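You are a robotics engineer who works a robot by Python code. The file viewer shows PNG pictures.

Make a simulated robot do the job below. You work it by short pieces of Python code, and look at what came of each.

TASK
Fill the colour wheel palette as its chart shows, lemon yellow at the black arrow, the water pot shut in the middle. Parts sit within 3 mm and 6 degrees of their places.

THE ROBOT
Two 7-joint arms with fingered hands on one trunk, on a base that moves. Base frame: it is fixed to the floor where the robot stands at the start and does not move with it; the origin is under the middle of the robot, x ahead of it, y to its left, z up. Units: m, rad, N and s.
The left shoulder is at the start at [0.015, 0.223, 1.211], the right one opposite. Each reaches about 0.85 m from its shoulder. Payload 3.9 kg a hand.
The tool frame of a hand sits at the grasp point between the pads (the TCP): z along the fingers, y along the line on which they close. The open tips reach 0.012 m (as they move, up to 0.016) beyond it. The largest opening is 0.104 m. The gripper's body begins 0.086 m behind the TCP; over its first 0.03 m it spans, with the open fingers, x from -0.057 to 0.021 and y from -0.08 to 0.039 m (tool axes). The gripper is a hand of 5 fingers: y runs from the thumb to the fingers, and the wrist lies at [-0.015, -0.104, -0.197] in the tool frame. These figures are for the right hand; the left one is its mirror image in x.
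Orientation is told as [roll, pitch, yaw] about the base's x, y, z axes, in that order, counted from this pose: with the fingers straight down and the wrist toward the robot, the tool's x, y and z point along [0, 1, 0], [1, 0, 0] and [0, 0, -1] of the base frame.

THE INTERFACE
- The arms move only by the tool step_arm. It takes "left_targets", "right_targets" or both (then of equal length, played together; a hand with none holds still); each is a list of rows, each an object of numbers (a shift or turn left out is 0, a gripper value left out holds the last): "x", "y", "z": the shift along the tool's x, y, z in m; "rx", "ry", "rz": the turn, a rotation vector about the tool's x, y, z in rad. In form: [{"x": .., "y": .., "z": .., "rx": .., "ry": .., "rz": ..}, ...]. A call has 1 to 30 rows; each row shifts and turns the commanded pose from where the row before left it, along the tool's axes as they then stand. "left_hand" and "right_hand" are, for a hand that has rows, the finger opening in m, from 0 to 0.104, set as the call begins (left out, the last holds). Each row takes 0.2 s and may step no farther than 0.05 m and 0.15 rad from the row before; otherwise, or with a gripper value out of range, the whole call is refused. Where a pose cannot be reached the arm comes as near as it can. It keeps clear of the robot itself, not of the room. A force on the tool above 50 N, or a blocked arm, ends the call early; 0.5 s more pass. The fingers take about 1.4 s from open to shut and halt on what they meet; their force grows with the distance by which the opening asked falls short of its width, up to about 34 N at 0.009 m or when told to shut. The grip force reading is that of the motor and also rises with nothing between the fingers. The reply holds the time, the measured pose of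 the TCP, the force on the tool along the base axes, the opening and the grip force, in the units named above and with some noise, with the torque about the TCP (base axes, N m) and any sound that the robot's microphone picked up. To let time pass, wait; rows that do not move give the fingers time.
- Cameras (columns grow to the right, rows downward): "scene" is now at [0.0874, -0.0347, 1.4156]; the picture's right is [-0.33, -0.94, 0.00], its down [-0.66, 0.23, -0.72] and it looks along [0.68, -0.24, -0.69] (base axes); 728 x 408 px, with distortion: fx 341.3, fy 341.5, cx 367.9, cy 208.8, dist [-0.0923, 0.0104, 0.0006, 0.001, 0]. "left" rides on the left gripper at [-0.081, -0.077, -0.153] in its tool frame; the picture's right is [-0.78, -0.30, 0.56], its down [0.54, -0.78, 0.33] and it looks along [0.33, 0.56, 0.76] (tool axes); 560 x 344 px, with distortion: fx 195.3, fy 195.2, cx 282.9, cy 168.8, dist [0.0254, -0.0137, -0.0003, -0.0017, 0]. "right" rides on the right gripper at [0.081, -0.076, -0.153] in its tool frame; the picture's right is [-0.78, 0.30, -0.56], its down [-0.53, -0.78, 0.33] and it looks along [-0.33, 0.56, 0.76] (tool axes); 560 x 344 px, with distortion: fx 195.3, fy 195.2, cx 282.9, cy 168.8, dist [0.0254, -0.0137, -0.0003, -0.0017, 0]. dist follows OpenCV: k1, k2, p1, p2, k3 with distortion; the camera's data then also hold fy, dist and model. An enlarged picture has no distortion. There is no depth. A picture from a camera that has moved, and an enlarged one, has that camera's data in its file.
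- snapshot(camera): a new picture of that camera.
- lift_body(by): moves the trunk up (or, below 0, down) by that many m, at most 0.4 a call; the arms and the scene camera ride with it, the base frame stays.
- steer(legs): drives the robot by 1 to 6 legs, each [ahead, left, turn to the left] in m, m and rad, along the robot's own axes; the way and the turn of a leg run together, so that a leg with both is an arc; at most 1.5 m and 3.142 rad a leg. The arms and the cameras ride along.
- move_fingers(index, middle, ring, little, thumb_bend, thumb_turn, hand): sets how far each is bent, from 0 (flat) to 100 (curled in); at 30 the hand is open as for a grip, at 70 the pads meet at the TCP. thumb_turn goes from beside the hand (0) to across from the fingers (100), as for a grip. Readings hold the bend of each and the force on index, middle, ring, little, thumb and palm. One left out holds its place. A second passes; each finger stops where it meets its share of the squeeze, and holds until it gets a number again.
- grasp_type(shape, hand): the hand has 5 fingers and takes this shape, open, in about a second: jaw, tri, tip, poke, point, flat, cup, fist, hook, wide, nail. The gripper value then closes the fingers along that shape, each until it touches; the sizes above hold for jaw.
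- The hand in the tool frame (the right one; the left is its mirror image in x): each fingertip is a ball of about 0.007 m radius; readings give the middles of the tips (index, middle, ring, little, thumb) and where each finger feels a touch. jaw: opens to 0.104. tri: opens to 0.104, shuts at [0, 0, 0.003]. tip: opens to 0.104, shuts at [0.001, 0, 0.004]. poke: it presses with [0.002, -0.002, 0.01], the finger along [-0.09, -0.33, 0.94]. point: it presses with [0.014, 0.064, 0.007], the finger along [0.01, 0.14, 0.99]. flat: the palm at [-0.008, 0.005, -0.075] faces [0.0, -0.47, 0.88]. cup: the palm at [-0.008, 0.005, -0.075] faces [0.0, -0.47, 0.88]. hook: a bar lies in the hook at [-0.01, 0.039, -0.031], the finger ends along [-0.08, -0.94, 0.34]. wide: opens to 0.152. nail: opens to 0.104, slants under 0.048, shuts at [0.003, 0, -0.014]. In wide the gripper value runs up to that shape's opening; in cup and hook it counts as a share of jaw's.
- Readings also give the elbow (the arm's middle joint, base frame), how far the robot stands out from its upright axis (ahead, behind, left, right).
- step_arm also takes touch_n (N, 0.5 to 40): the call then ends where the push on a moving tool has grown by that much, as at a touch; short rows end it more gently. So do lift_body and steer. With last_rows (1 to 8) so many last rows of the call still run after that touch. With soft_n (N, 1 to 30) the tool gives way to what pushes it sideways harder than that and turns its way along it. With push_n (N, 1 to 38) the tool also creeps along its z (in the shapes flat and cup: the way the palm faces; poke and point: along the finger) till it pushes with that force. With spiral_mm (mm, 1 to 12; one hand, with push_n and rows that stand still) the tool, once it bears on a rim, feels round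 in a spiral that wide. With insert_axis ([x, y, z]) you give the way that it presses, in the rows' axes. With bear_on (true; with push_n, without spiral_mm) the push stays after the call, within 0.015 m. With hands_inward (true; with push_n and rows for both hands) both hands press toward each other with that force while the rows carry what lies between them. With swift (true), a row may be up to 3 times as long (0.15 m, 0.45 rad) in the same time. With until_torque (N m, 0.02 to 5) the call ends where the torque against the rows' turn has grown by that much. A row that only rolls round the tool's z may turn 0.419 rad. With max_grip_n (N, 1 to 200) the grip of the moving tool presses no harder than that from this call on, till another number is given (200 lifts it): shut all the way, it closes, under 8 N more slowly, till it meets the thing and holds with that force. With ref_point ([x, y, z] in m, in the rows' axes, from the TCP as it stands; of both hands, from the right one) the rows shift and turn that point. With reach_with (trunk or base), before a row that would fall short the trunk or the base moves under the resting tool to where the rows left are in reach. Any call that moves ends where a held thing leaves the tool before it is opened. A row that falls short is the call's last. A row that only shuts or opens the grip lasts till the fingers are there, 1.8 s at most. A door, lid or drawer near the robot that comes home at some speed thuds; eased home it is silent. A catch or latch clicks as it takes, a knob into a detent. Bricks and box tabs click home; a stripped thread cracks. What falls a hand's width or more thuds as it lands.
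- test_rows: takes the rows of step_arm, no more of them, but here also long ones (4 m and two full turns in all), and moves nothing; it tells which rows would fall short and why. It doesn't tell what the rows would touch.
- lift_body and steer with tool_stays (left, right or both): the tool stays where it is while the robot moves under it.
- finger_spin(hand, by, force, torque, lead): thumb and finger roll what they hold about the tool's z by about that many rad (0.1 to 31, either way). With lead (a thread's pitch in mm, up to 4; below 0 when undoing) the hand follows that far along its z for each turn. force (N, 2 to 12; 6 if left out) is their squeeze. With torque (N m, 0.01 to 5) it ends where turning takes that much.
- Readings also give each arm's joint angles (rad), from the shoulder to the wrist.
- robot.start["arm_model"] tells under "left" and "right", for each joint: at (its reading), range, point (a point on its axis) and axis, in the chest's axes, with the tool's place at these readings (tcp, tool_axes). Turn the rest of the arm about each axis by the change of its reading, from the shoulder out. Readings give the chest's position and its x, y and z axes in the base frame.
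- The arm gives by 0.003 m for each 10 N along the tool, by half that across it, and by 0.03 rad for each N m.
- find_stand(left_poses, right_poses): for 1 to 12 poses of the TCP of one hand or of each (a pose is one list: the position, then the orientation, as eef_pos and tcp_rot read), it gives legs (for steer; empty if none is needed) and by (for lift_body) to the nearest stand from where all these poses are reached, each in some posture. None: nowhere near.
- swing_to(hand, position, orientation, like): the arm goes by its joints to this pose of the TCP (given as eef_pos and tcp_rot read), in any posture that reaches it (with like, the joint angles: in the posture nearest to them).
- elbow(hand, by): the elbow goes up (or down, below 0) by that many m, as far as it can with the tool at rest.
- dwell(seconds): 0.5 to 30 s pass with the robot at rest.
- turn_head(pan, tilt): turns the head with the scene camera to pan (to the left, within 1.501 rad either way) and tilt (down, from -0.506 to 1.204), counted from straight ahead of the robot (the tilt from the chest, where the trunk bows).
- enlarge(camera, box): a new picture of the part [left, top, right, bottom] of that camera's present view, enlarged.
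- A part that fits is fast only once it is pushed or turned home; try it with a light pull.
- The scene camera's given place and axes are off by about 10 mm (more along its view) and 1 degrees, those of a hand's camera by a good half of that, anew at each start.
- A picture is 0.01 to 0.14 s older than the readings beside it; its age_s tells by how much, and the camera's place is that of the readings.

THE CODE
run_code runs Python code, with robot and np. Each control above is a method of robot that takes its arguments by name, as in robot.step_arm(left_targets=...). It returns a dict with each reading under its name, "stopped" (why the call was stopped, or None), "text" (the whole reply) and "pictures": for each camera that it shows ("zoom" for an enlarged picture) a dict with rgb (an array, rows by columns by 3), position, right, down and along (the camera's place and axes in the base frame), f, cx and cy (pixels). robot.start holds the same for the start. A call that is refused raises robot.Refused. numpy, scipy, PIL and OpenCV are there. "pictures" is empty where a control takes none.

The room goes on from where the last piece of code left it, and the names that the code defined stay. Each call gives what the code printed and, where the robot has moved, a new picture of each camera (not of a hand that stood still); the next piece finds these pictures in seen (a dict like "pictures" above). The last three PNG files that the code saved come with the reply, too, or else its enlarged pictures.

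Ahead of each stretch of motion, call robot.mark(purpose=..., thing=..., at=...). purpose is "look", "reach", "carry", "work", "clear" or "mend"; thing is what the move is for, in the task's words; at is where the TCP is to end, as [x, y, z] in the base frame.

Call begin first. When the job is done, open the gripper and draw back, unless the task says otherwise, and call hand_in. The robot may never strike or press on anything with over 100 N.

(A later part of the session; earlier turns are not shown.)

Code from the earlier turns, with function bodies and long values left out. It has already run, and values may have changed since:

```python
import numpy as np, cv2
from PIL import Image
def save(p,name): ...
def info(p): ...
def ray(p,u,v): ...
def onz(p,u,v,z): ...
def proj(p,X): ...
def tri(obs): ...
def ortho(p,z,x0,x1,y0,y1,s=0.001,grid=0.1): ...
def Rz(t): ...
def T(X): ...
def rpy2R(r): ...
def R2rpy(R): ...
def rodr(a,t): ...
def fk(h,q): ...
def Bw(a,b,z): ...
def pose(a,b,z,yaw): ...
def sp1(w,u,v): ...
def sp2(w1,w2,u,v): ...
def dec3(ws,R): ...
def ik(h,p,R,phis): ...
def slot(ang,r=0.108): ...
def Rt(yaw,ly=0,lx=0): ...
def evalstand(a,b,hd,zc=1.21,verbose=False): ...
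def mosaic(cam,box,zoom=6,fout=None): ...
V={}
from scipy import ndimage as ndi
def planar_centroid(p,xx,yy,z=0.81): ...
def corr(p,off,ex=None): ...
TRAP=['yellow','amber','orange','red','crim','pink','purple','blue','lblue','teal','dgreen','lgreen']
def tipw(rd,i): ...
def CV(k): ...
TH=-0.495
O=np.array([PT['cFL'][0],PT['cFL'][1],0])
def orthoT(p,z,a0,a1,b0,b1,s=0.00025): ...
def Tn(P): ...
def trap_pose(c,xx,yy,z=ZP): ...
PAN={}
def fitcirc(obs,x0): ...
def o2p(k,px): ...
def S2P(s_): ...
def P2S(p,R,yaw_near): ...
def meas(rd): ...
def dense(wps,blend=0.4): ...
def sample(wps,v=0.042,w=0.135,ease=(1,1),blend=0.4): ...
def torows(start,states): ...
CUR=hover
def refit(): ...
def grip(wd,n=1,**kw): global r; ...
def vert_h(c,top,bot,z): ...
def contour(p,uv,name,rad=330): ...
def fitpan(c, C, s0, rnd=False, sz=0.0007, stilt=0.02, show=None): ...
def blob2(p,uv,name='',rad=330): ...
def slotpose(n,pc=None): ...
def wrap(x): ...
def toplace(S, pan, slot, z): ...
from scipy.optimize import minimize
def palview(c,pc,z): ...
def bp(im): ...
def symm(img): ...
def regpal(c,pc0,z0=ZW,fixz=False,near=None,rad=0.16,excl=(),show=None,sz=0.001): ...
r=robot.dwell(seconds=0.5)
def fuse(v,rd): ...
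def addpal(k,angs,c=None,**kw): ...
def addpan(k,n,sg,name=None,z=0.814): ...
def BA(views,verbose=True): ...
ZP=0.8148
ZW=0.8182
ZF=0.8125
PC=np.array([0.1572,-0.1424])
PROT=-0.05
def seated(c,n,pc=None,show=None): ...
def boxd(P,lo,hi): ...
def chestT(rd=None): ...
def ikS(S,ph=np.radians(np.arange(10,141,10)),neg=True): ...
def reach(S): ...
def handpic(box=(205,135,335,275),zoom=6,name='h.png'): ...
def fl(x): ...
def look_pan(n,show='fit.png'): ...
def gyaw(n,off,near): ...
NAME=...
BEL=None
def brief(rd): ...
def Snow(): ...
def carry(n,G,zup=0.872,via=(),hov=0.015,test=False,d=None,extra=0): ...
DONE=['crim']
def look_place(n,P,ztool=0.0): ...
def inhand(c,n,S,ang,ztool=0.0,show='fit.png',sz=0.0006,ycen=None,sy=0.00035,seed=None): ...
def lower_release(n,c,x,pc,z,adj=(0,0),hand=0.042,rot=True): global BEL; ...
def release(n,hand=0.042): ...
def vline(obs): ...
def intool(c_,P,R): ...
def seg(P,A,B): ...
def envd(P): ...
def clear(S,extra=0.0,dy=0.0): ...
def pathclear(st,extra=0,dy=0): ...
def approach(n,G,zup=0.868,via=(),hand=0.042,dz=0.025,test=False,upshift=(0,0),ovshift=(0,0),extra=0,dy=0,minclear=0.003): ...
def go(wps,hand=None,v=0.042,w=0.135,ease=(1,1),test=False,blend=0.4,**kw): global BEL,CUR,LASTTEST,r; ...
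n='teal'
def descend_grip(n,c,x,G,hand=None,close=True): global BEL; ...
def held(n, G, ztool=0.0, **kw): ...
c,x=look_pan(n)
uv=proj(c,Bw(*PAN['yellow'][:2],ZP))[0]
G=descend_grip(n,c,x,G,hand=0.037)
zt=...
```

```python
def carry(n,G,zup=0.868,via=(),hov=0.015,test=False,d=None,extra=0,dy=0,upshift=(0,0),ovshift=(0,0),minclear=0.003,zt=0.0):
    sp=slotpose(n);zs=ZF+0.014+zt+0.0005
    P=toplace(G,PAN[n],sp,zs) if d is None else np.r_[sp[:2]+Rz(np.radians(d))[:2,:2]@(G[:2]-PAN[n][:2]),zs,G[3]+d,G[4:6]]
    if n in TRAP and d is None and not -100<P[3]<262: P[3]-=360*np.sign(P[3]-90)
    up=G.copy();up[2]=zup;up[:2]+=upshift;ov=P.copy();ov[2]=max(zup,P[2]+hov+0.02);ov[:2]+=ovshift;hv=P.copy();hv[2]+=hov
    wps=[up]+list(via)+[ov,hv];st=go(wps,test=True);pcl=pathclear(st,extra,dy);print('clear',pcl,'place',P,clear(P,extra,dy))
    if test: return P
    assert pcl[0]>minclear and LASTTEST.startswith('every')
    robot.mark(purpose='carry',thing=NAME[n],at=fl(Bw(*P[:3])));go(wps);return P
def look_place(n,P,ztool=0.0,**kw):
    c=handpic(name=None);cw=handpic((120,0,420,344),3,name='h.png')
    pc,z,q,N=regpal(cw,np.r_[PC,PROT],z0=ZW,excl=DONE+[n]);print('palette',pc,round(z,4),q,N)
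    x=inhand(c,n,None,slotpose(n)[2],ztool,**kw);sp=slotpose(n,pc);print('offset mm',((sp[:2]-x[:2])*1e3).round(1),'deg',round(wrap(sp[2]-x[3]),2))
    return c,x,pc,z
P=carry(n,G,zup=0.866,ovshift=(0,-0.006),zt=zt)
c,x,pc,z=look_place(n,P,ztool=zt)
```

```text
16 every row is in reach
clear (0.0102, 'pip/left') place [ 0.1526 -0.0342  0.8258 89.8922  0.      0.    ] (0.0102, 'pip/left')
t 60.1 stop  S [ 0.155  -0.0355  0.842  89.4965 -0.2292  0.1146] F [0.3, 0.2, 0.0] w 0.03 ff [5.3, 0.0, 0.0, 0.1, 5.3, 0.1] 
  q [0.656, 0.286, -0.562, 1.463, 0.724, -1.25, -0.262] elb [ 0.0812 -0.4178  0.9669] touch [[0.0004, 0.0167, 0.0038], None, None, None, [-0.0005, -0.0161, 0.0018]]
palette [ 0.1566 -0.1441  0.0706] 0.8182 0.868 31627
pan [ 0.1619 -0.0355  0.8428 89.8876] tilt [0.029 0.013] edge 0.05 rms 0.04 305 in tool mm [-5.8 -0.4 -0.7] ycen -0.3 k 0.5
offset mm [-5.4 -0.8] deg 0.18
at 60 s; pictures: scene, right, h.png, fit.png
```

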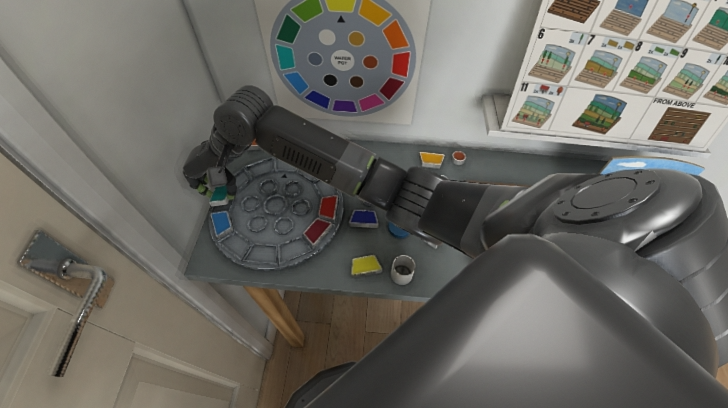

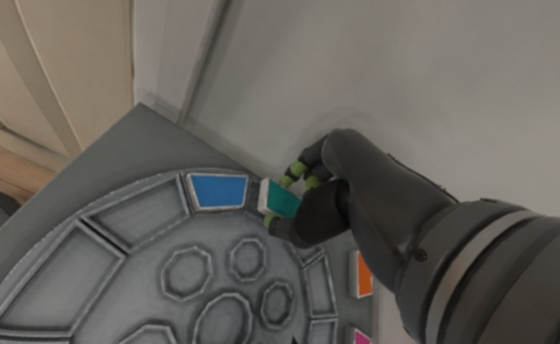

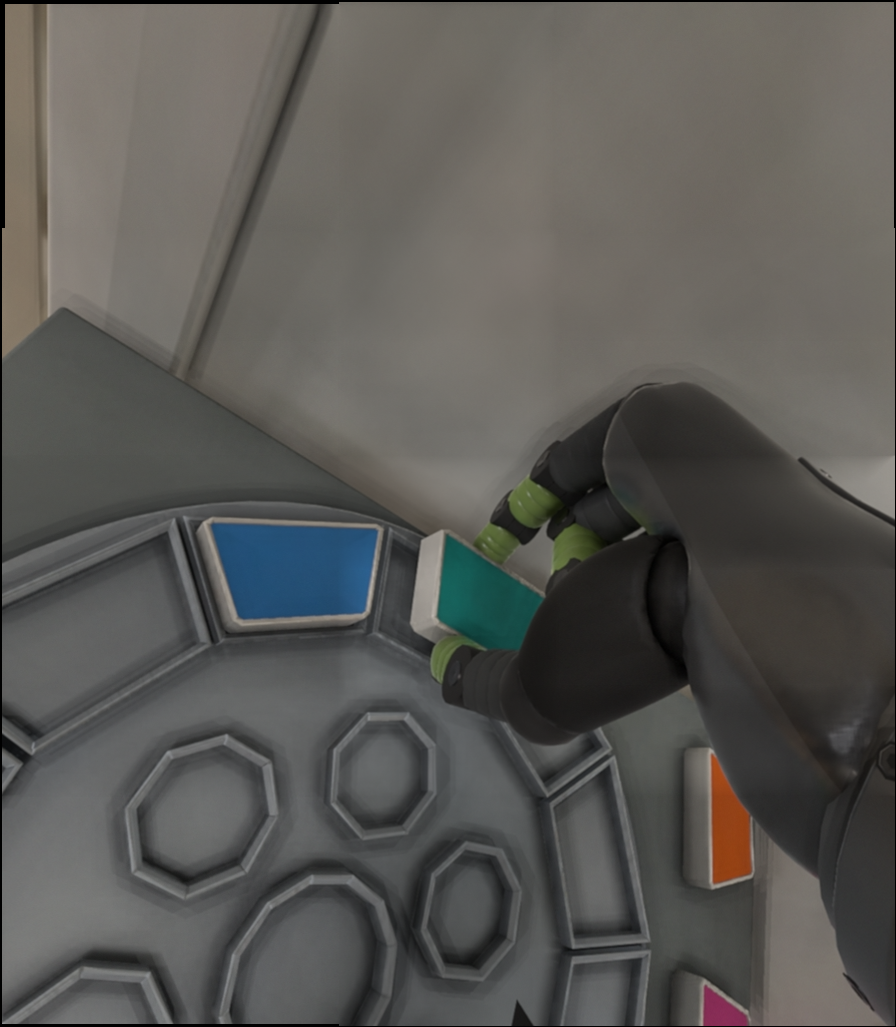

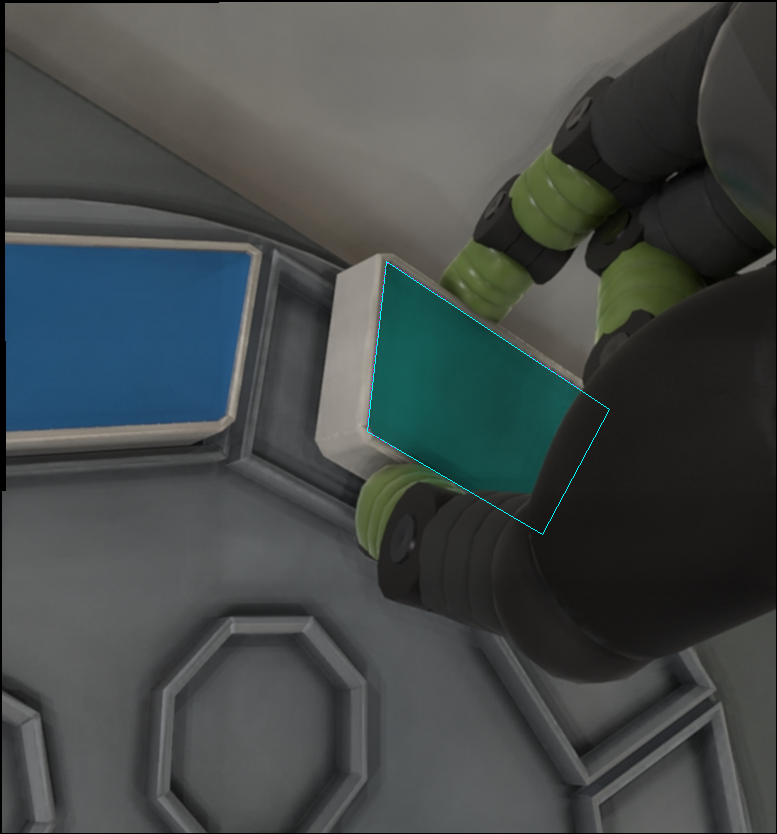

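```python
def lower_release(n,c,x,pc,z,adj=(0,0),rot=True,depth=0.014):
    global BEL
    t=T(c['tcp']);sp=slotpose(n,pc);S=P2S(c['tcp'],c['R'],CUR[3])
    tg=toplace(S,[x[0],x[1],x[3] if n in TRAP and rot else sp[2]],sp,0)
    tg[2]=t[2]+(z-ZW+ZF+depth-x[2])+0.0003;tg[:2]+=adj
    sh=np.r_[PC-pc[:2],ZW-z];BEL=t+sh;tg[:3]+=sh
    a1=tg.copy();a1[2]=min(tg[2]+0.011,BEL[2]-0.002)
    go([a1,tg],v=0.005,touch_n=2,blend=0.25);short=P2S(*meas(r),CUR[3])[2]+sh[2]-tg[2];print('short of seat mm',round(short*1e3,1))
    return short
def release(n,hand=0.042):
    robot.mark(purpose='clear',thing=NAME[n],at=fl(Bw(BEL[0],BEL[1],0.868)));grip(hand)
    c=handpic();cw=handpic((120,0,420,344),3,name=None);pc,z,q,N=regpal(cw,np.r_[PC,PROT],z0=ZW,excl=DONE+[n]);print('palette',pc,round(z,4),q,N)
    c['position']=c['position']+np.array([0,0,ZW-z]);seated(c,n,pc);DONE.append(n)
if lower_release(n,c,x,pc,z)<0.0042: release(n,hand=0.040)
```

```text
t 62.1 stop stopped in row 6 (right hand): the force on the tool changed by as muc S [ 0.1503 -0.0342  0.8272 89.84   -0.1719  0.0573] F [0.5, -0.3, 0.8] w 0.0291 ff [6.2, 0.0, 0.1, 0.0, 5.4, 0.1] 
  q [0.632, 0.283, -0.571, 1.449, 0.717, -1.215, -0.276] elb [ 0.076  -0.4232  0.9616] touch [[0.0001, 0.0157, 0.0055], None, None, None, [0.0002, -0.0166, 0.003]]
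short of seat mm 1.1
t 63.7 stop  S [ 0.1504 -0.0343  0.8267 89.84   -0.1719  0.0573] F [0.0, 0.4, -0.1] w 0.0403 ff [0.0, 0.0, 0.0, 0.0, 0.1, 0.0] 
  q [0.632, 0.283, -0.571, 1.449, 0.717, -1.215, -0.276] elb [ 0.076  -0.4232  0.9616] touch None
palette [ 0.1556 -0.1434 -0.0053] 0.8179 0.856 29453
teal radial/tang mm [0.6 0.2] deg 0.3 z 0.8266 tilt [ 0.012 -0.012] edge 0.12 rms 0.04 367
at 64 s; pictures: scene, right, h.png
```

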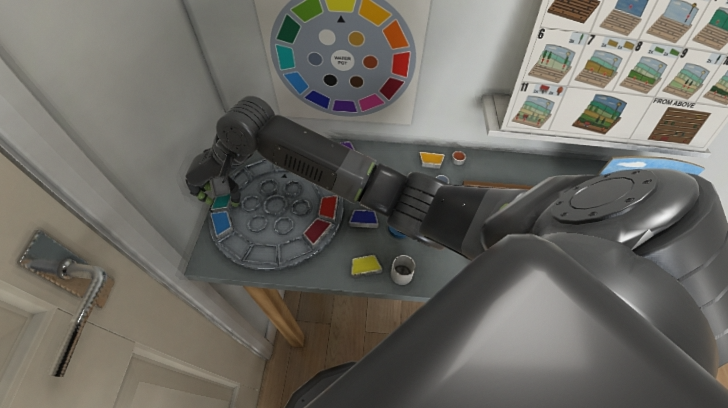

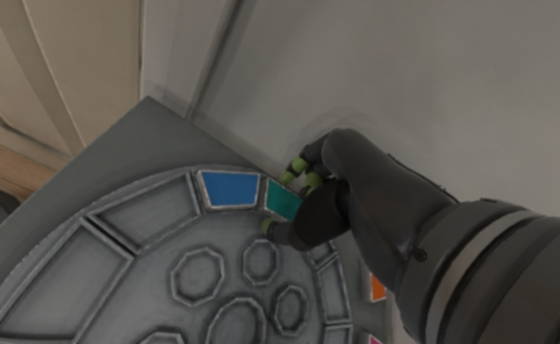

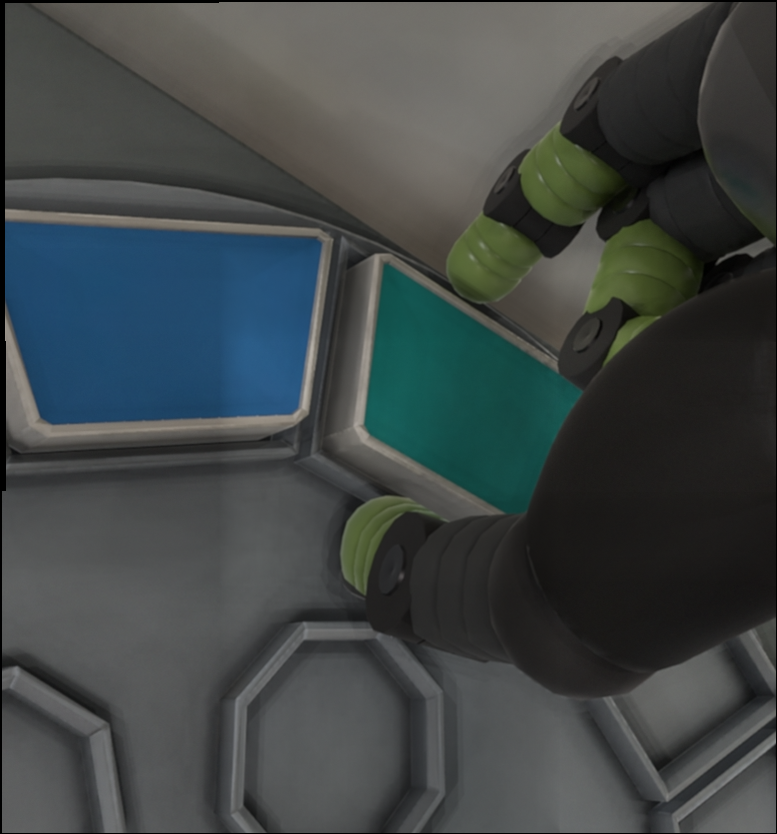

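```python
def fitring(c,a0,b0,z,R=0.015,rng=0.007,show='fit.png',bright=True):
    # outer rim of a round top at height z: far-side edge against the background, plus the rim line itself
    g=cv2.GaussianBlur(c['rgb'].astype(np.float32),(0,0),1.0);o=T(c['position'])
    th=np.linspace(0,2*np.pi,120,endpoint=False);U=np.stack([np.cos(th),np.sin(th)],1);away=np.array([a0,b0])-o[:2];away/=np.linalg.norm(away);far=(U@away)>-0.15
    def samp(x,rr):
        P=np.c_[x+rr*U,np.full(len(U),z)]@Rz(TH).T+O;uv=proj(c,P)
        return np.stack([ndi.map_coordinates(g[...,k],[uv[:,1],uv[:,0]],order=1,mode='nearest') for k in range(3)],1)
    def sc(x):
        i1,o1=samp(x,R-0.0004),samp(x,R+0.0004);e=np.clip((i1-o1).mean(1) if bright else np.linalg.norm(i1-o1,axis=1),0,45)
        return -(e[far].sum()+0.5*np.clip(e[~far],0,15).sum())/far.sum()
    best=min((np.array([a0+i,b0+j]) for i in np.arange(-rng,rng,0.0006) for j in np.arange(-rng,rng,0.0006)),key=sc)
    so=minimize(lambda y:sc(best+y*1e-3),[0,0],method='Nelder-Mead',options=dict(initial_simplex=[[0,0],[0.3,0],[0,0.3]],xatol=0.02));x=best+so.x*1e-3
    if show:
        im=c['rgb'].copy();uv=proj(c,np.c_[x+R*U,np.full(len(U),z)]@Rz(TH).T+O)
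        for q in uv[::2]: cv2.circle(im,tuple(int(round(v)) for v in q),1,(255,0,255),-1)
        Image.fromarray(im).save(show)
    return np.r_[x,z,0,0,0,0],-so.fun
for k in ('s1','r1','r2'):
    for m_ in ('white','ochre','black'): print(k,m_,fitring(CV(k),*PAN[m_][:2],ZP,show=None)[0][:2]-PAN[m_][:2])
look_trap=look_pan
def look_pan(n,show='fit.png'):
    if n in TRAP: return look_trap(n,show)
    c=handpic(name=None);x,q=fitring(c,*PAN[n][:2],ZP,show=show);print(n,'seen',x[:3],'vs map',((x[:2]-PAN[n][:2])*1e3).round(1),'score',round(q,1),'tcp',T(c['tcp']));return c,x
n='white';G=np.r_[PAN[n][:2],ZP,115,0,0]
approach(n,G,hand=None,upshift=(0,-0.002))
c,x=look_pan(n)
```

```text
s1 white [0.0001 0.0002]
s1 ochre [-0.0001 -0.0001]
s1 black [-0.0001  0.    ]
r1 white [0.0001 0.0003]
r1 ochre [0.0001 0.0001]
r1 black [ 0.0001 -0.    ]
r2 white [0.0001 0.0002]
r2 ochre [ 0.0001 -0.    ]
r2 black [ 0.     -0.0001]
11 every row is in reach
clear (0.0106, 'pip/left') at grasp (0.07, 'wrist/back') reach 0.77
t 66.4 stop  S [  0.196   -0.3318   0.8393 114.935   -0.1719  -0.1146] F [-0.7, 0.0, 1.2] w 0.0408 ff [0.1, 0.0, 0.0, 0.0, 0.0, 0.0] 
  q [0.059, 0.929, -0.089, 1.808, 1.478, -1.323, -1.021] elb [ 0.0828 -0.6703  1.0149] touch None
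white seen [ 0.1984 -0.3315  0.8148] vs map [-0.1 -0.7] score 49.0 tcp [ 0.1963 -0.3321  0.8383]
at 66 s; pictures: scene, right, fit.png
```

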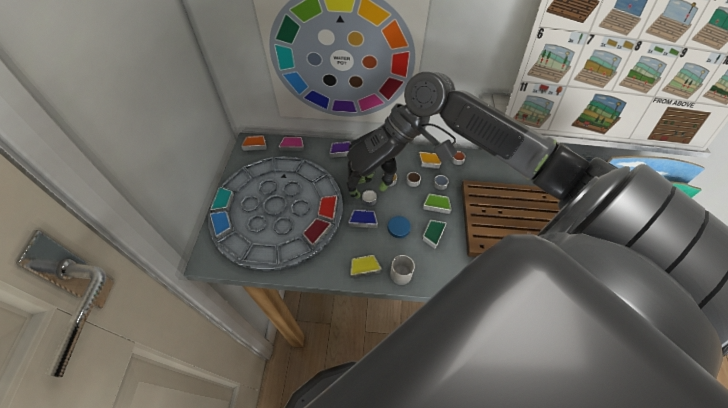

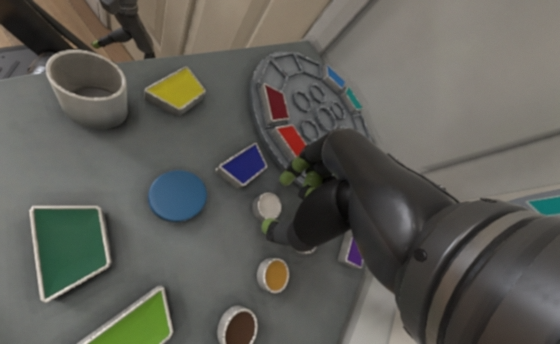

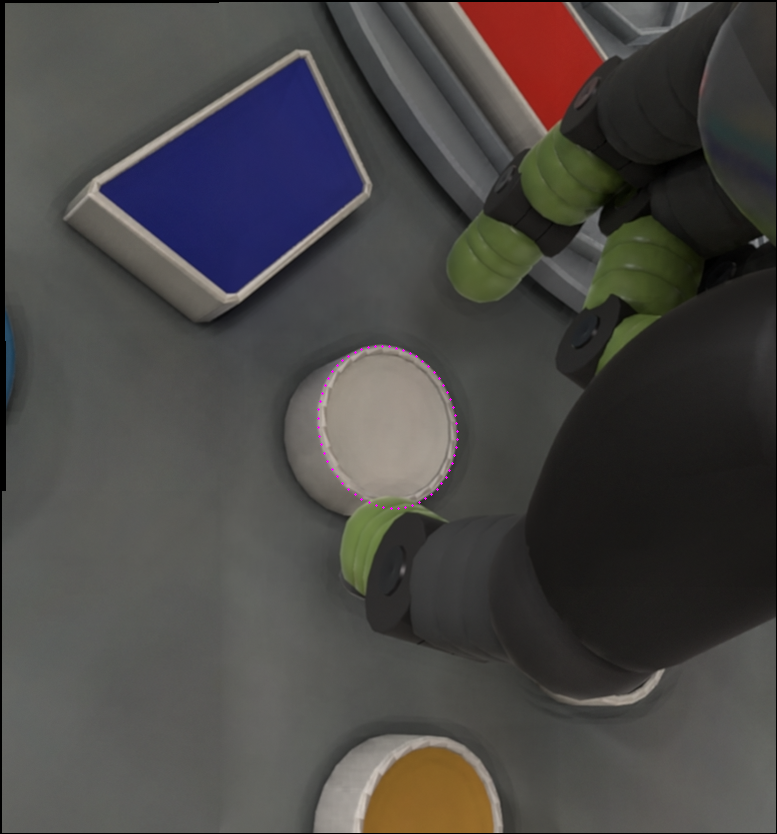

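```python
inhand_trap=inhand
def inhand(c,n,S,ang,ztool=0.0,show='fit.png',ycen=None,sy=0.00035,**kw):
    if n in TRAP: return inhand_trap(c,n,S,ang,ztool,show=show,ycen=ycen,sy=sy,**kw)
    R=Rz(-TH)@c['R'];t=T(c['tcp']);x,q=fitring(c,t[0],t[1],t[2]-ztool,R=RAD.get(n,0.015),show=show,bright=n!='lid')
    if ycen is None:
        tp=r['right_fingertips'];ycen=(tp[0][1]+tp[4][1])/2+0.0004
    d=x[:3]-T(c['position']);d/=-d[2];dy=(R.T@d)[1];y0=(R.T@(x[:3]-t))[1]
    k=(dy*(ycen-y0)/sy**2)/(dy*dy/sy**2+1/0.0013**2);x[:3]+=k*d
    print('round',x[:3],'score',round(q,1),'in tool mm',(R.T@(x[:3]-t)*1e3).round(1),'ycen',round(ycen*1e3,1),'k',round(k*1e3,1));return x
RAD=dict(pot=0.02,lid=0.0224)
seated_trap=seated
def seated(c,n,pc=None,show=None):
    if n in TRAP: return seated_trap(c,n,pc,show)
    sp=slotpose(n,pc);x,q=fitring(c,*sp[:2],ZF+0.014,show=show);print(n,'off mm',((x[:2]-sp[:2])*1e3).round(1),'score',round(q,1))
G=descend_grip(n,c,x,G)
if G is not None:
    zt=held(n,G,show='fit0.png')
    if r['right_finger forces'][0]>2.5 and r['right_grip_width']>0.022:
        P=carry(n,G,zup=0.864,d=5,zt=zt);c,x,pc,z=look_place(n,P,ztool=zt)
```

```text
t 68.1 stop  S [  0.1999  -0.332    0.8123 114.935   -0.1719  -0.1146] F [-0.5, -0.9, 0.4] w 0.0408 ff [0.0, 0.0, 0.0, 0.0, 0.0, 0.1] 
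  q [0.058, 0.899, -0.117, 1.749, 1.457, -1.297, -1.077] elb [ 0.079  -0.6625  1.0076] touch None
t 69.7 stop  S [  0.1999  -0.3322   0.8125 114.935   -0.1719  -0.1146] F [-0.7, 0.8, 0.0] w 0.028 ff [5.1, 0.1, 0.0, 0.0, 5.1, 0.0] 
  q [0.058, 0.899, -0.117, 1.751, 1.457, -1.295, -1.075] elb [ 0.079  -0.6625  1.0076] touch [[-0.0001, 0.0157, 0.0039], None, None, None, [0.0007, -0.0143, 0.0035]]
round [ 0.1983 -0.3328  0.8141] score 47.5 in tool mm [ 1.6  0.4 -1.7] ycen 0.2 k -1.7
9 every row is in reach
clear (0.0572, 'wrist/back') place [  0.2038  -0.116    0.8253 120.       0.       0.    ] (0.0572, 'wrist/back')
t 72.1 stop  S [  0.2031  -0.1175   0.8394 120.1489   0.1146   0.1719] F [0.2, 0.4, -0.3] w 0.0287 ff [5.2, 0.0, 0.0, 0.0, 5.2, 0.0] 
  q [0.712, 0.475, -0.522, 1.311, 1.225, -1.403, -0.988] elb [ 0.1226 -0.461   0.9925] touch [[0.0005, 0.0162, 0.0033], None, None, None, [0.0003, -0.0137, 0.0029]]
palette [ 0.1561 -0.1445 -0.0443] 0.8178 0.878 56597
round [ 0.2021 -0.1185  0.8412] score 37.3 in tool mm [ 2.   0.3 -2.6] ycen 0.2 k -0.9
offset mm [-0.9 -0. ] deg 29.96
at 72 s; pictures: scene, right, fit0.png, h.png, fit.png
```

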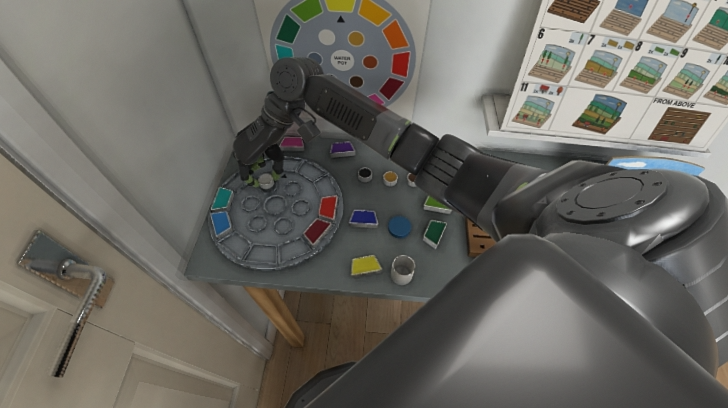

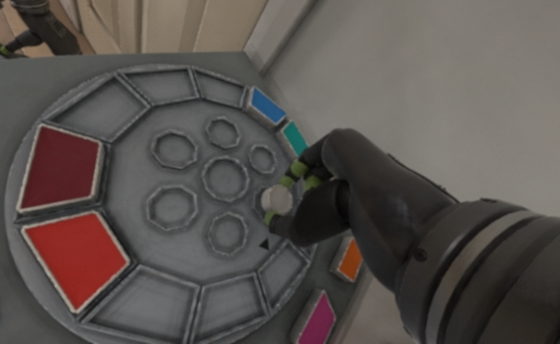

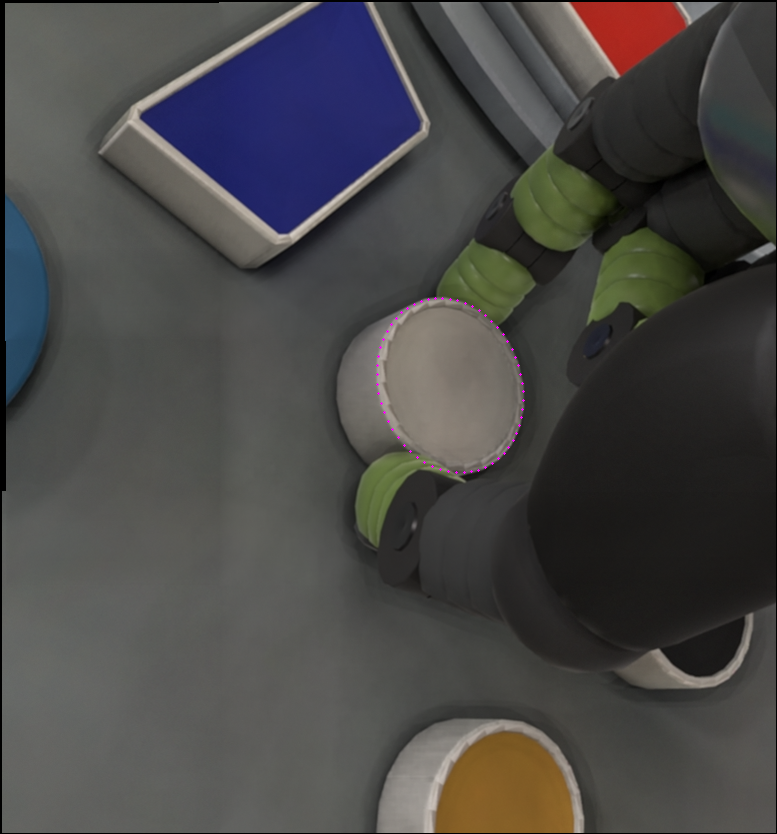

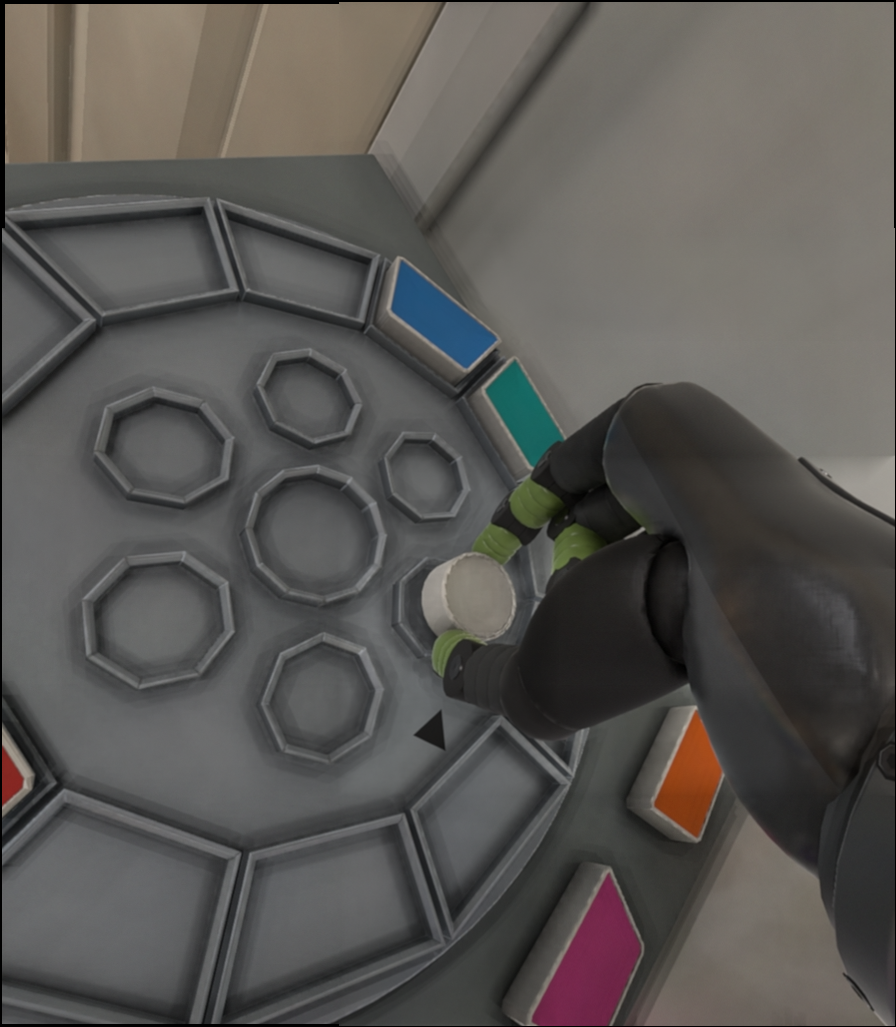

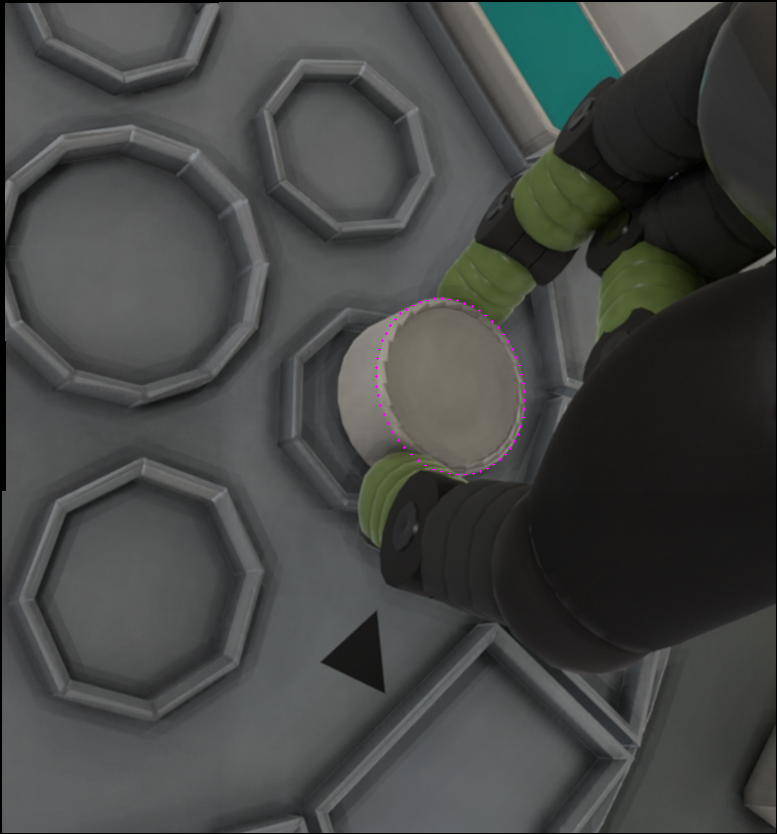

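```python
sh=lower_release(n,c,x,pc,z)
if sh<0.005: release(n,hand=0.041)
```

```text
t 73.8 stop stopped in row 6 (right hand): the force on the tool changed by as muc S [  0.2031  -0.1173   0.8291 120.0918   0.1146   0.0573] F [-0.8, -1.2, 1.0] w 0.026 ff [4.6, 0.0, 0.0, 0.0, 5.1, 0.0] 
  q [0.702, 0.468, -0.525, 1.292, 1.222, -1.386, -1.007] elb [ 0.1196 -0.4618  0.9917] touch [[0.001, 0.0151, 0.0042], None, None, None, [0.0003, -0.0156, 0.0032]]
short of seat mm 5.4
at 74 s; pictures: scene, right
```

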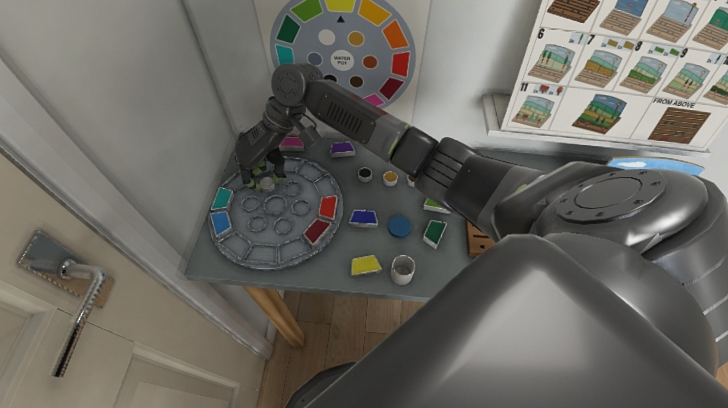

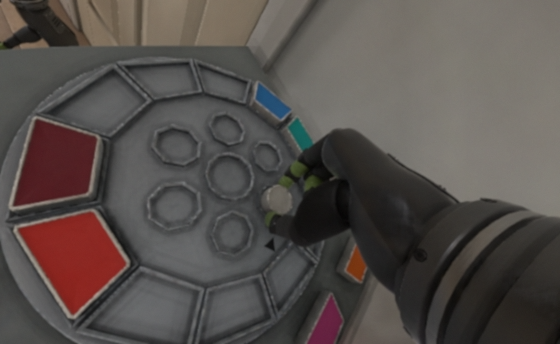

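```python
c,x,pc,z=look_place(n,P,ztool=-0.002)
V['sx']=mosaic('scene',[215,150,335,218],zoom=6);save(V['sx'],'sx.png')
```

```text
palette [ 0.157  -0.1447  0.0042] 0.8184 0.868 55582
round [ 0.2026 -0.1188  0.8307] score 39.0 in tool mm [ 1.6 -0.1 -1.8] ycen -0.1 k 0.2
offset mm [-0.5  0.1] deg 30.0
at 74 s; pictures: h.png, fit.png, sx.png
```

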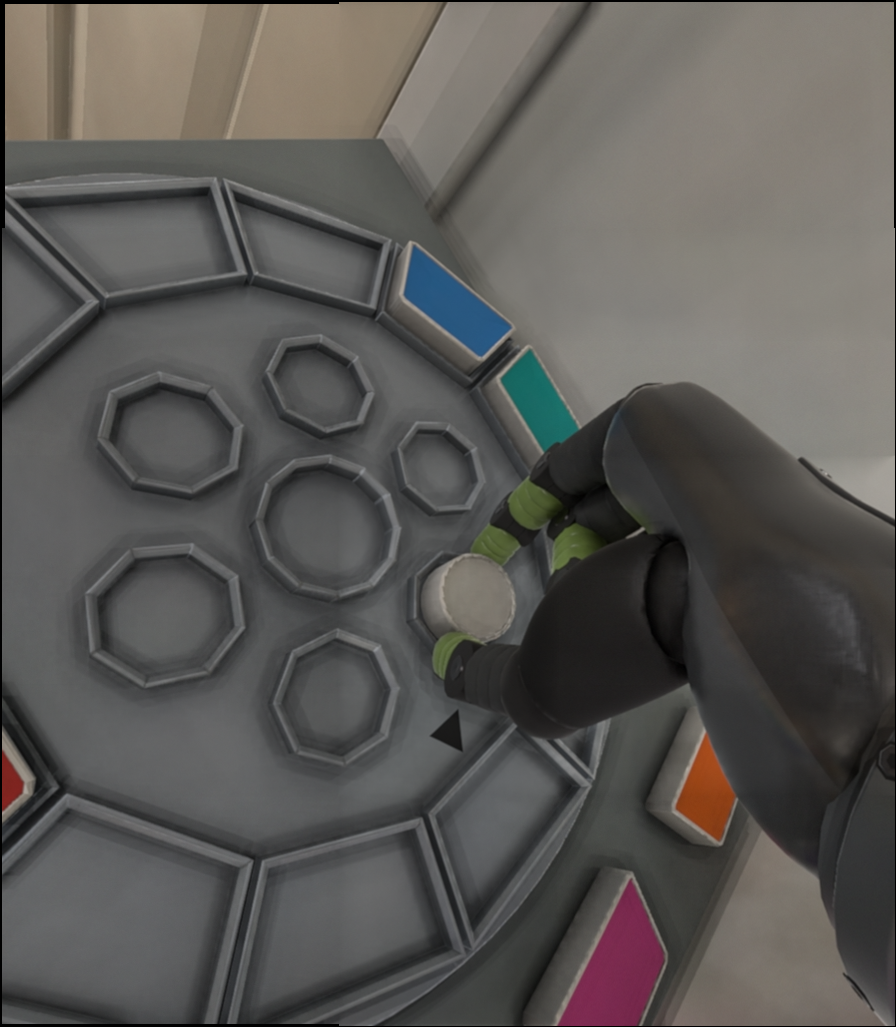

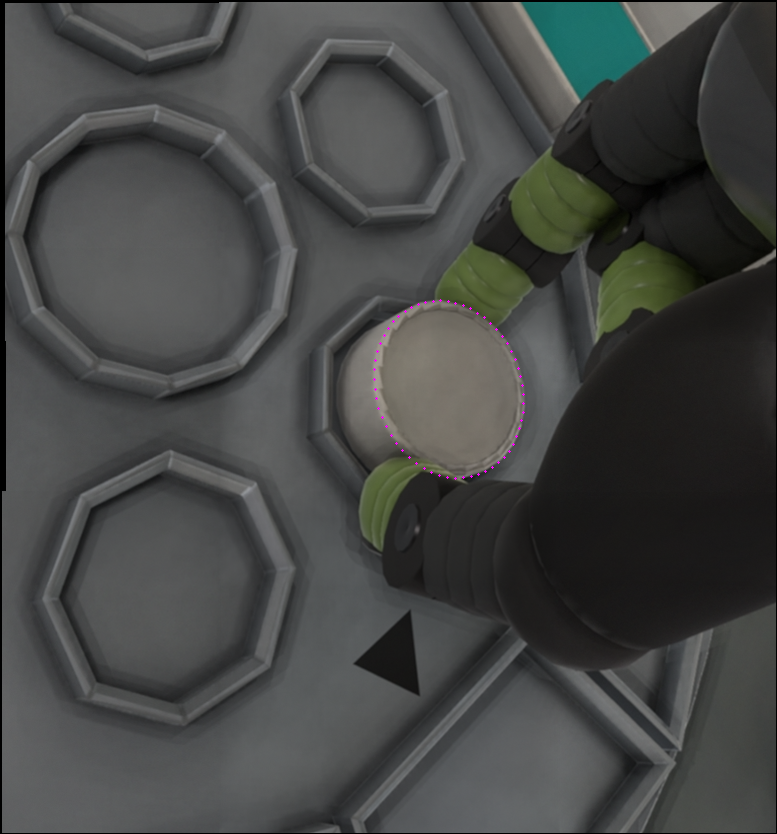

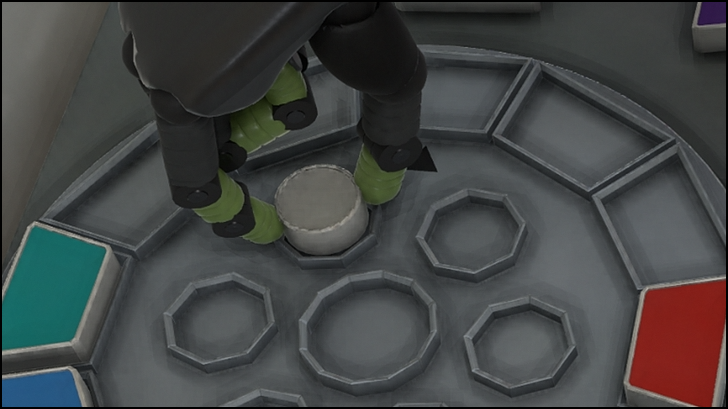

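```python
release(n,hand=0.041)
Image.open('h.png').save('h_prev.png')
n='blue';G=np.r_[PAN[n][:2],ZP+0.001,gyaw(n,0,180),0,0]
approach(n,G,hand=None)
c,x=look_pan(n)
```

```text
t 76.0 stop  S [  0.2034  -0.118    0.8279 120.0918   0.1146   0.0573] F [0.4, 0.4, 0.3] w 0.0422 ff [0.0, 0.0, 0.1, 0.0, 0.0, 0.0] 
  q [0.7, 0.469, -0.525, 1.292, 1.222, -1.384, -1.007] elb [ 0.118  -0.4613  0.9864] touch None
palette [ 0.1561 -0.1439  0.0393] 0.8186 0.868 54360
white off mm [0.1 0.3] score 43.7
12 every row is in reach
clear (0.0508, 'wrist/back') at grasp (0.0721, 'pip/pot') reach 0.66
t 79.7 stop  S [  0.1453  -0.3216   0.8399 181.4554  -0.0573  -0.2865] F [-0.1, 1.0, -0.2] w 0.0421 ff [0.0, 0.0, 0.0, 0.1, 0.0, 0.0] 
  q [0.609, 0.909, -0.742, 1.658, 1.663, -1.773, -1.813] elb [ 0.1464 -0.5935  1.0444] touch None
blue seen [   0.1486   -0.3238    0.8149 -178.4015] vs map [ 1.3 -1.4] edge 0.13 rms 0.05 565 tcp [ 0.1461 -0.3221  0.8397]
at 80 s; pictures: scene, right, h.png, h_prev.png, fit.png
```

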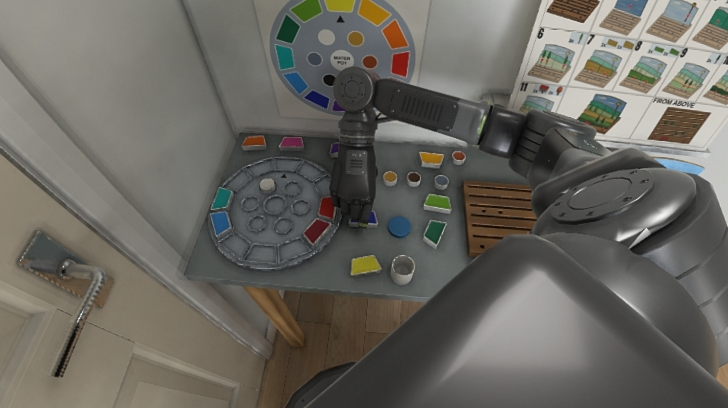

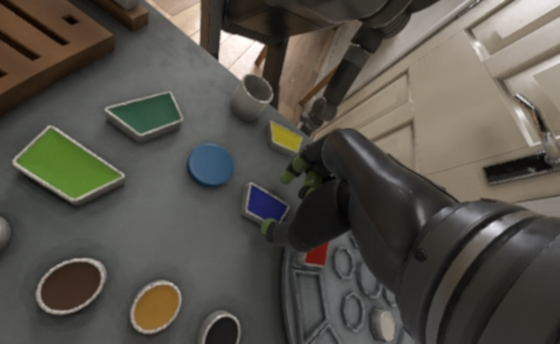

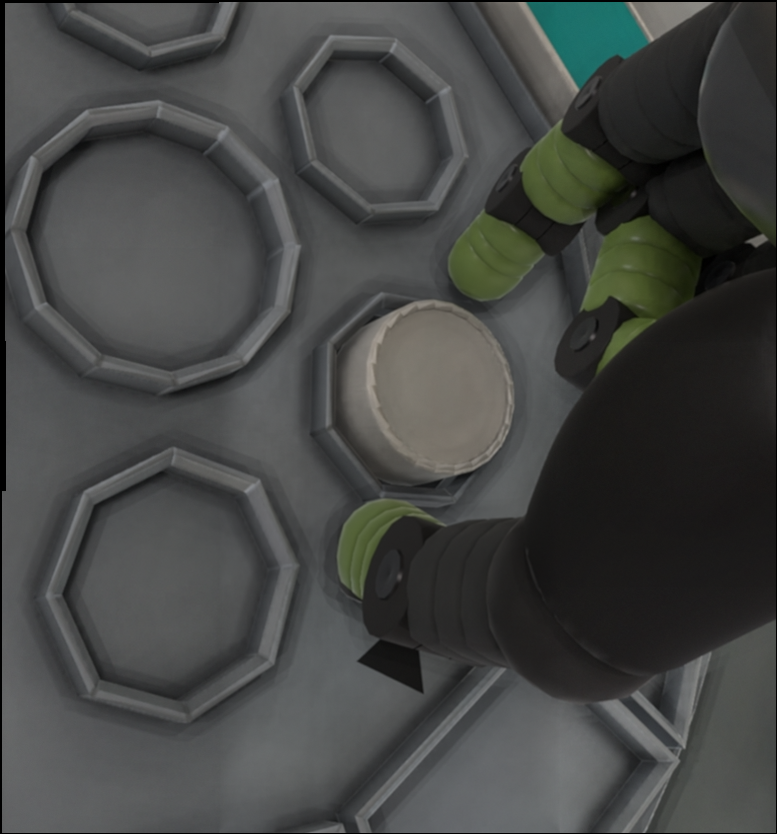

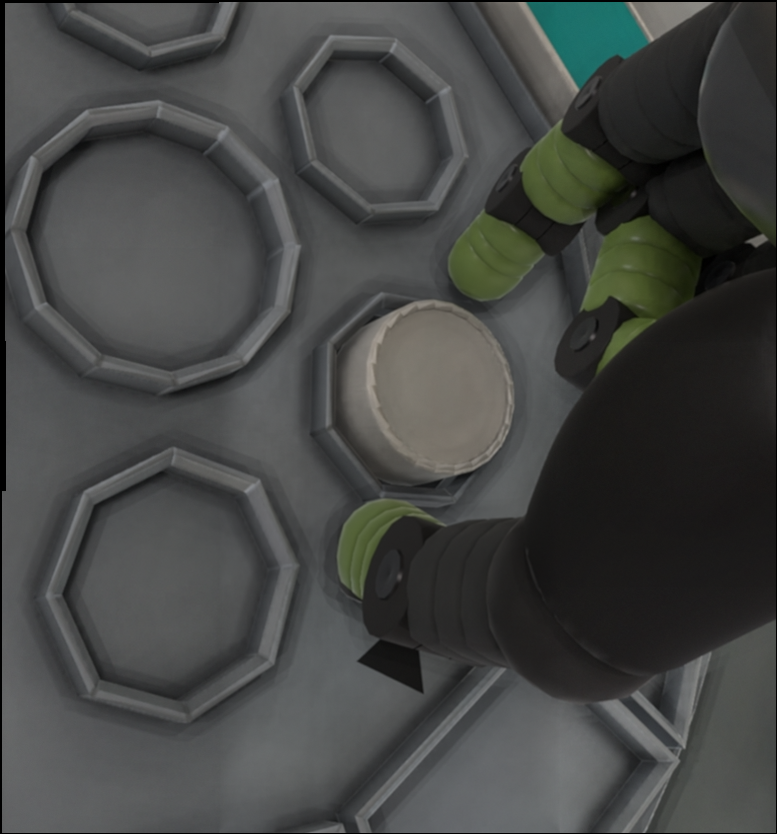

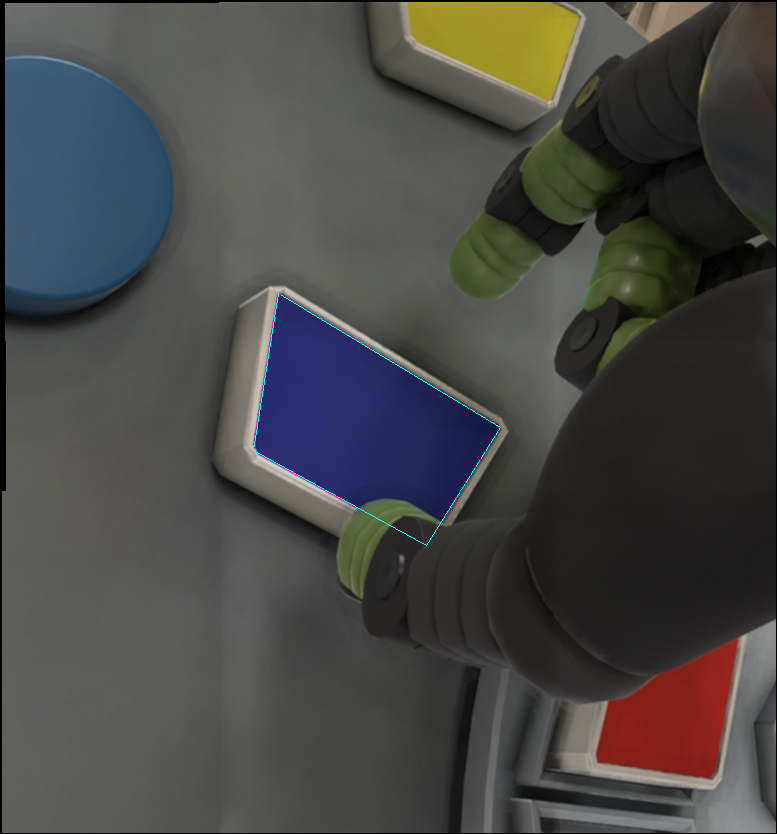

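```python
def look_place(n,P,ztool=0.0,**kw):
    global LQ
    c=handpic(name=None);cw=handpic((120,0,420,344),3,name=None)
    pc,z,q,N=regpal(cw,np.r_[PC,PROT],z0=ZW,excl=DONE+[n]);print('palette',pc,round(z,4),q,N)
    x=inhand(c,n,None,slotpose(n)[2],ztool,**kw);sp=slotpose(n,pc);off=sp[:2]-x[:2];da=wrap(sp[2]-x[3]) if n in TRAP else 0
    print('offset mm',(off*1e3).round(1),'deg',round(da,2))
    LQ=q>0.55 and N>8000 and np.linalg.norm(pc[:2]-PC)<0.004 and abs(z-ZW)<0.0022 and np.linalg.norm(off)<0.008 and abs(da)<4 and abs(pc[2]-PROT)<0.6
    return c,x,pc,z
def pickplace(n,c,x,G,hand=None,rel=0.042,**ck):
    global P,zt,LP
    G=descend_grip(n,c,x,G,hand=hand)
    if G is None: return False
    zt=held(n,G,show='fit0.png')
    if not (r['right_finger forces'][0]>2.5 and r['right_grip_width']>0.022 and -0.0028<zt<0.0028): print('check grip');return False
    P=carry(n,G,zt=zt,**ck)
    if r['stopped']: return False
    LP=look_place(n,P,ztool=zt)
    if not LQ: print('check place');return False
    sh=lower_release(n,*LP)
    if sh>0.0045: print('short');return False
    release(n,hand=rel);return True
print(pickplace(n,c,x,G))
```

```text
t 82.2 stop  S [  0.148   -0.3251   0.8162 182.0863  -0.1146   0.1719] F [0.4, -0.1, 0.6] w 0.0421 ff [0.0, 0.0, 0.0, 0.1, 0.1, 0.0] 
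  q [0.583, 0.895, -0.757, 1.614, 1.621, -1.742, -1.874] elb [ 0.1431 -0.589   1.0354] touch None
t 83.4 stop  S [  0.1481  -0.3254   0.8158 182.0863  -0.1146   0.1719] F [0.4, 0.6, -0.4] w 0.0285 ff [4.6, 0.0, 0.0, 0.0, 4.5, 0.0] 
  q [0.583, 0.895, -0.757, 1.614, 1.621, -1.742, -1.874] elb [ 0.1451 -0.5909  1.0346] touch [[-0.0004, 0.0162, 0.0039], None, None, None, [0.0002, -0.0158, 0.0031]]
pan [   0.1488   -0.3242    0.8157 -177.783 ] tilt [ 0.001 -0.004] edge 0.04 rms 0.04 366 in tool mm [-1.4 -0.  -0.3] ycen -0.1 k -0.3
10 every row is in reach
clear (0.0481, 'k4/frame') place [  0.0631  -0.0896   0.8267 149.3315   0.       0.    ] (0.0481, 'k4/frame')
t 85.8 stop  S [  0.0644  -0.0927   0.8402 149.0263   0.2292  -0.    ] F [0.8, 0.3, 0.1] w 0.0284 ff [5.6, 0.0, 0.1, 0.0, 5.6, 0.0] 
  q [0.791, 0.414, -0.846, 1.45, 1.389, -1.452, -1.11] elb [ 0.1197 -0.4299  1.0031] touch [[-0.0001, 0.0162, 0.0047], None, None, None, [0.0006, -0.0154, 0.0027]]
palette [ 0.1565 -0.145  -0.0047] 0.8182 0.867 29367
pan [  0.0663  -0.0915   0.8404 148.6094] tilt [0.012 0.003] edge 0.04 rms 0.04 386 in tool mm [-1.1  0.2 -0.7] ycen 0.1 k -0.4
offset mm [-3.2  0.5] deg 1.39
t 87.7 stop stopped in row 6 (right hand): the force on the tool changed by as muc S [  0.0628  -0.0922   0.8282 150.3441  -0.      -0.0573] F [0.0, 0.1, 0.5] w 0.0283 ff [5.8, 0.0, 0.1, 0.0, 5.8, 0.0] 
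  q [0.78, 0.401, -0.857, 1.426, 1.384, -1.442, -1.148] elb [ 0.1173 -0.4308  0.9959] touch [[0.0001, 0.0155, 0.004], None, None, None, [0.0002, -0.0163, 0.0033]]
short of seat mm 2.1
t 89.8 stop  S [  0.0625  -0.0924   0.8282 150.3441  -0.      -0.0573] F [-0.1, -0.8, -0.1] w 0.0424 ff [0.0, 0.0, 0.1, 0.0, 0.0, 0.0] 
  q [0.78, 0.403, -0.857, 1.428, 1.384, -1.442, -1.148] elb [ 0.1132 -0.4304  0.9955] touch None
palette [ 0.1574 -0.1449 -0.0541] 0.8181 0.864 27627
blue radial/tang mm [ 0.5 -0.8] deg -0.0 z 0.8266 tilt [-0.002 -0.007] edge 0.1 rms 0.04 511
True
at 90 s; pictures: scene, right, fit0.png, fit.png, h.png
```

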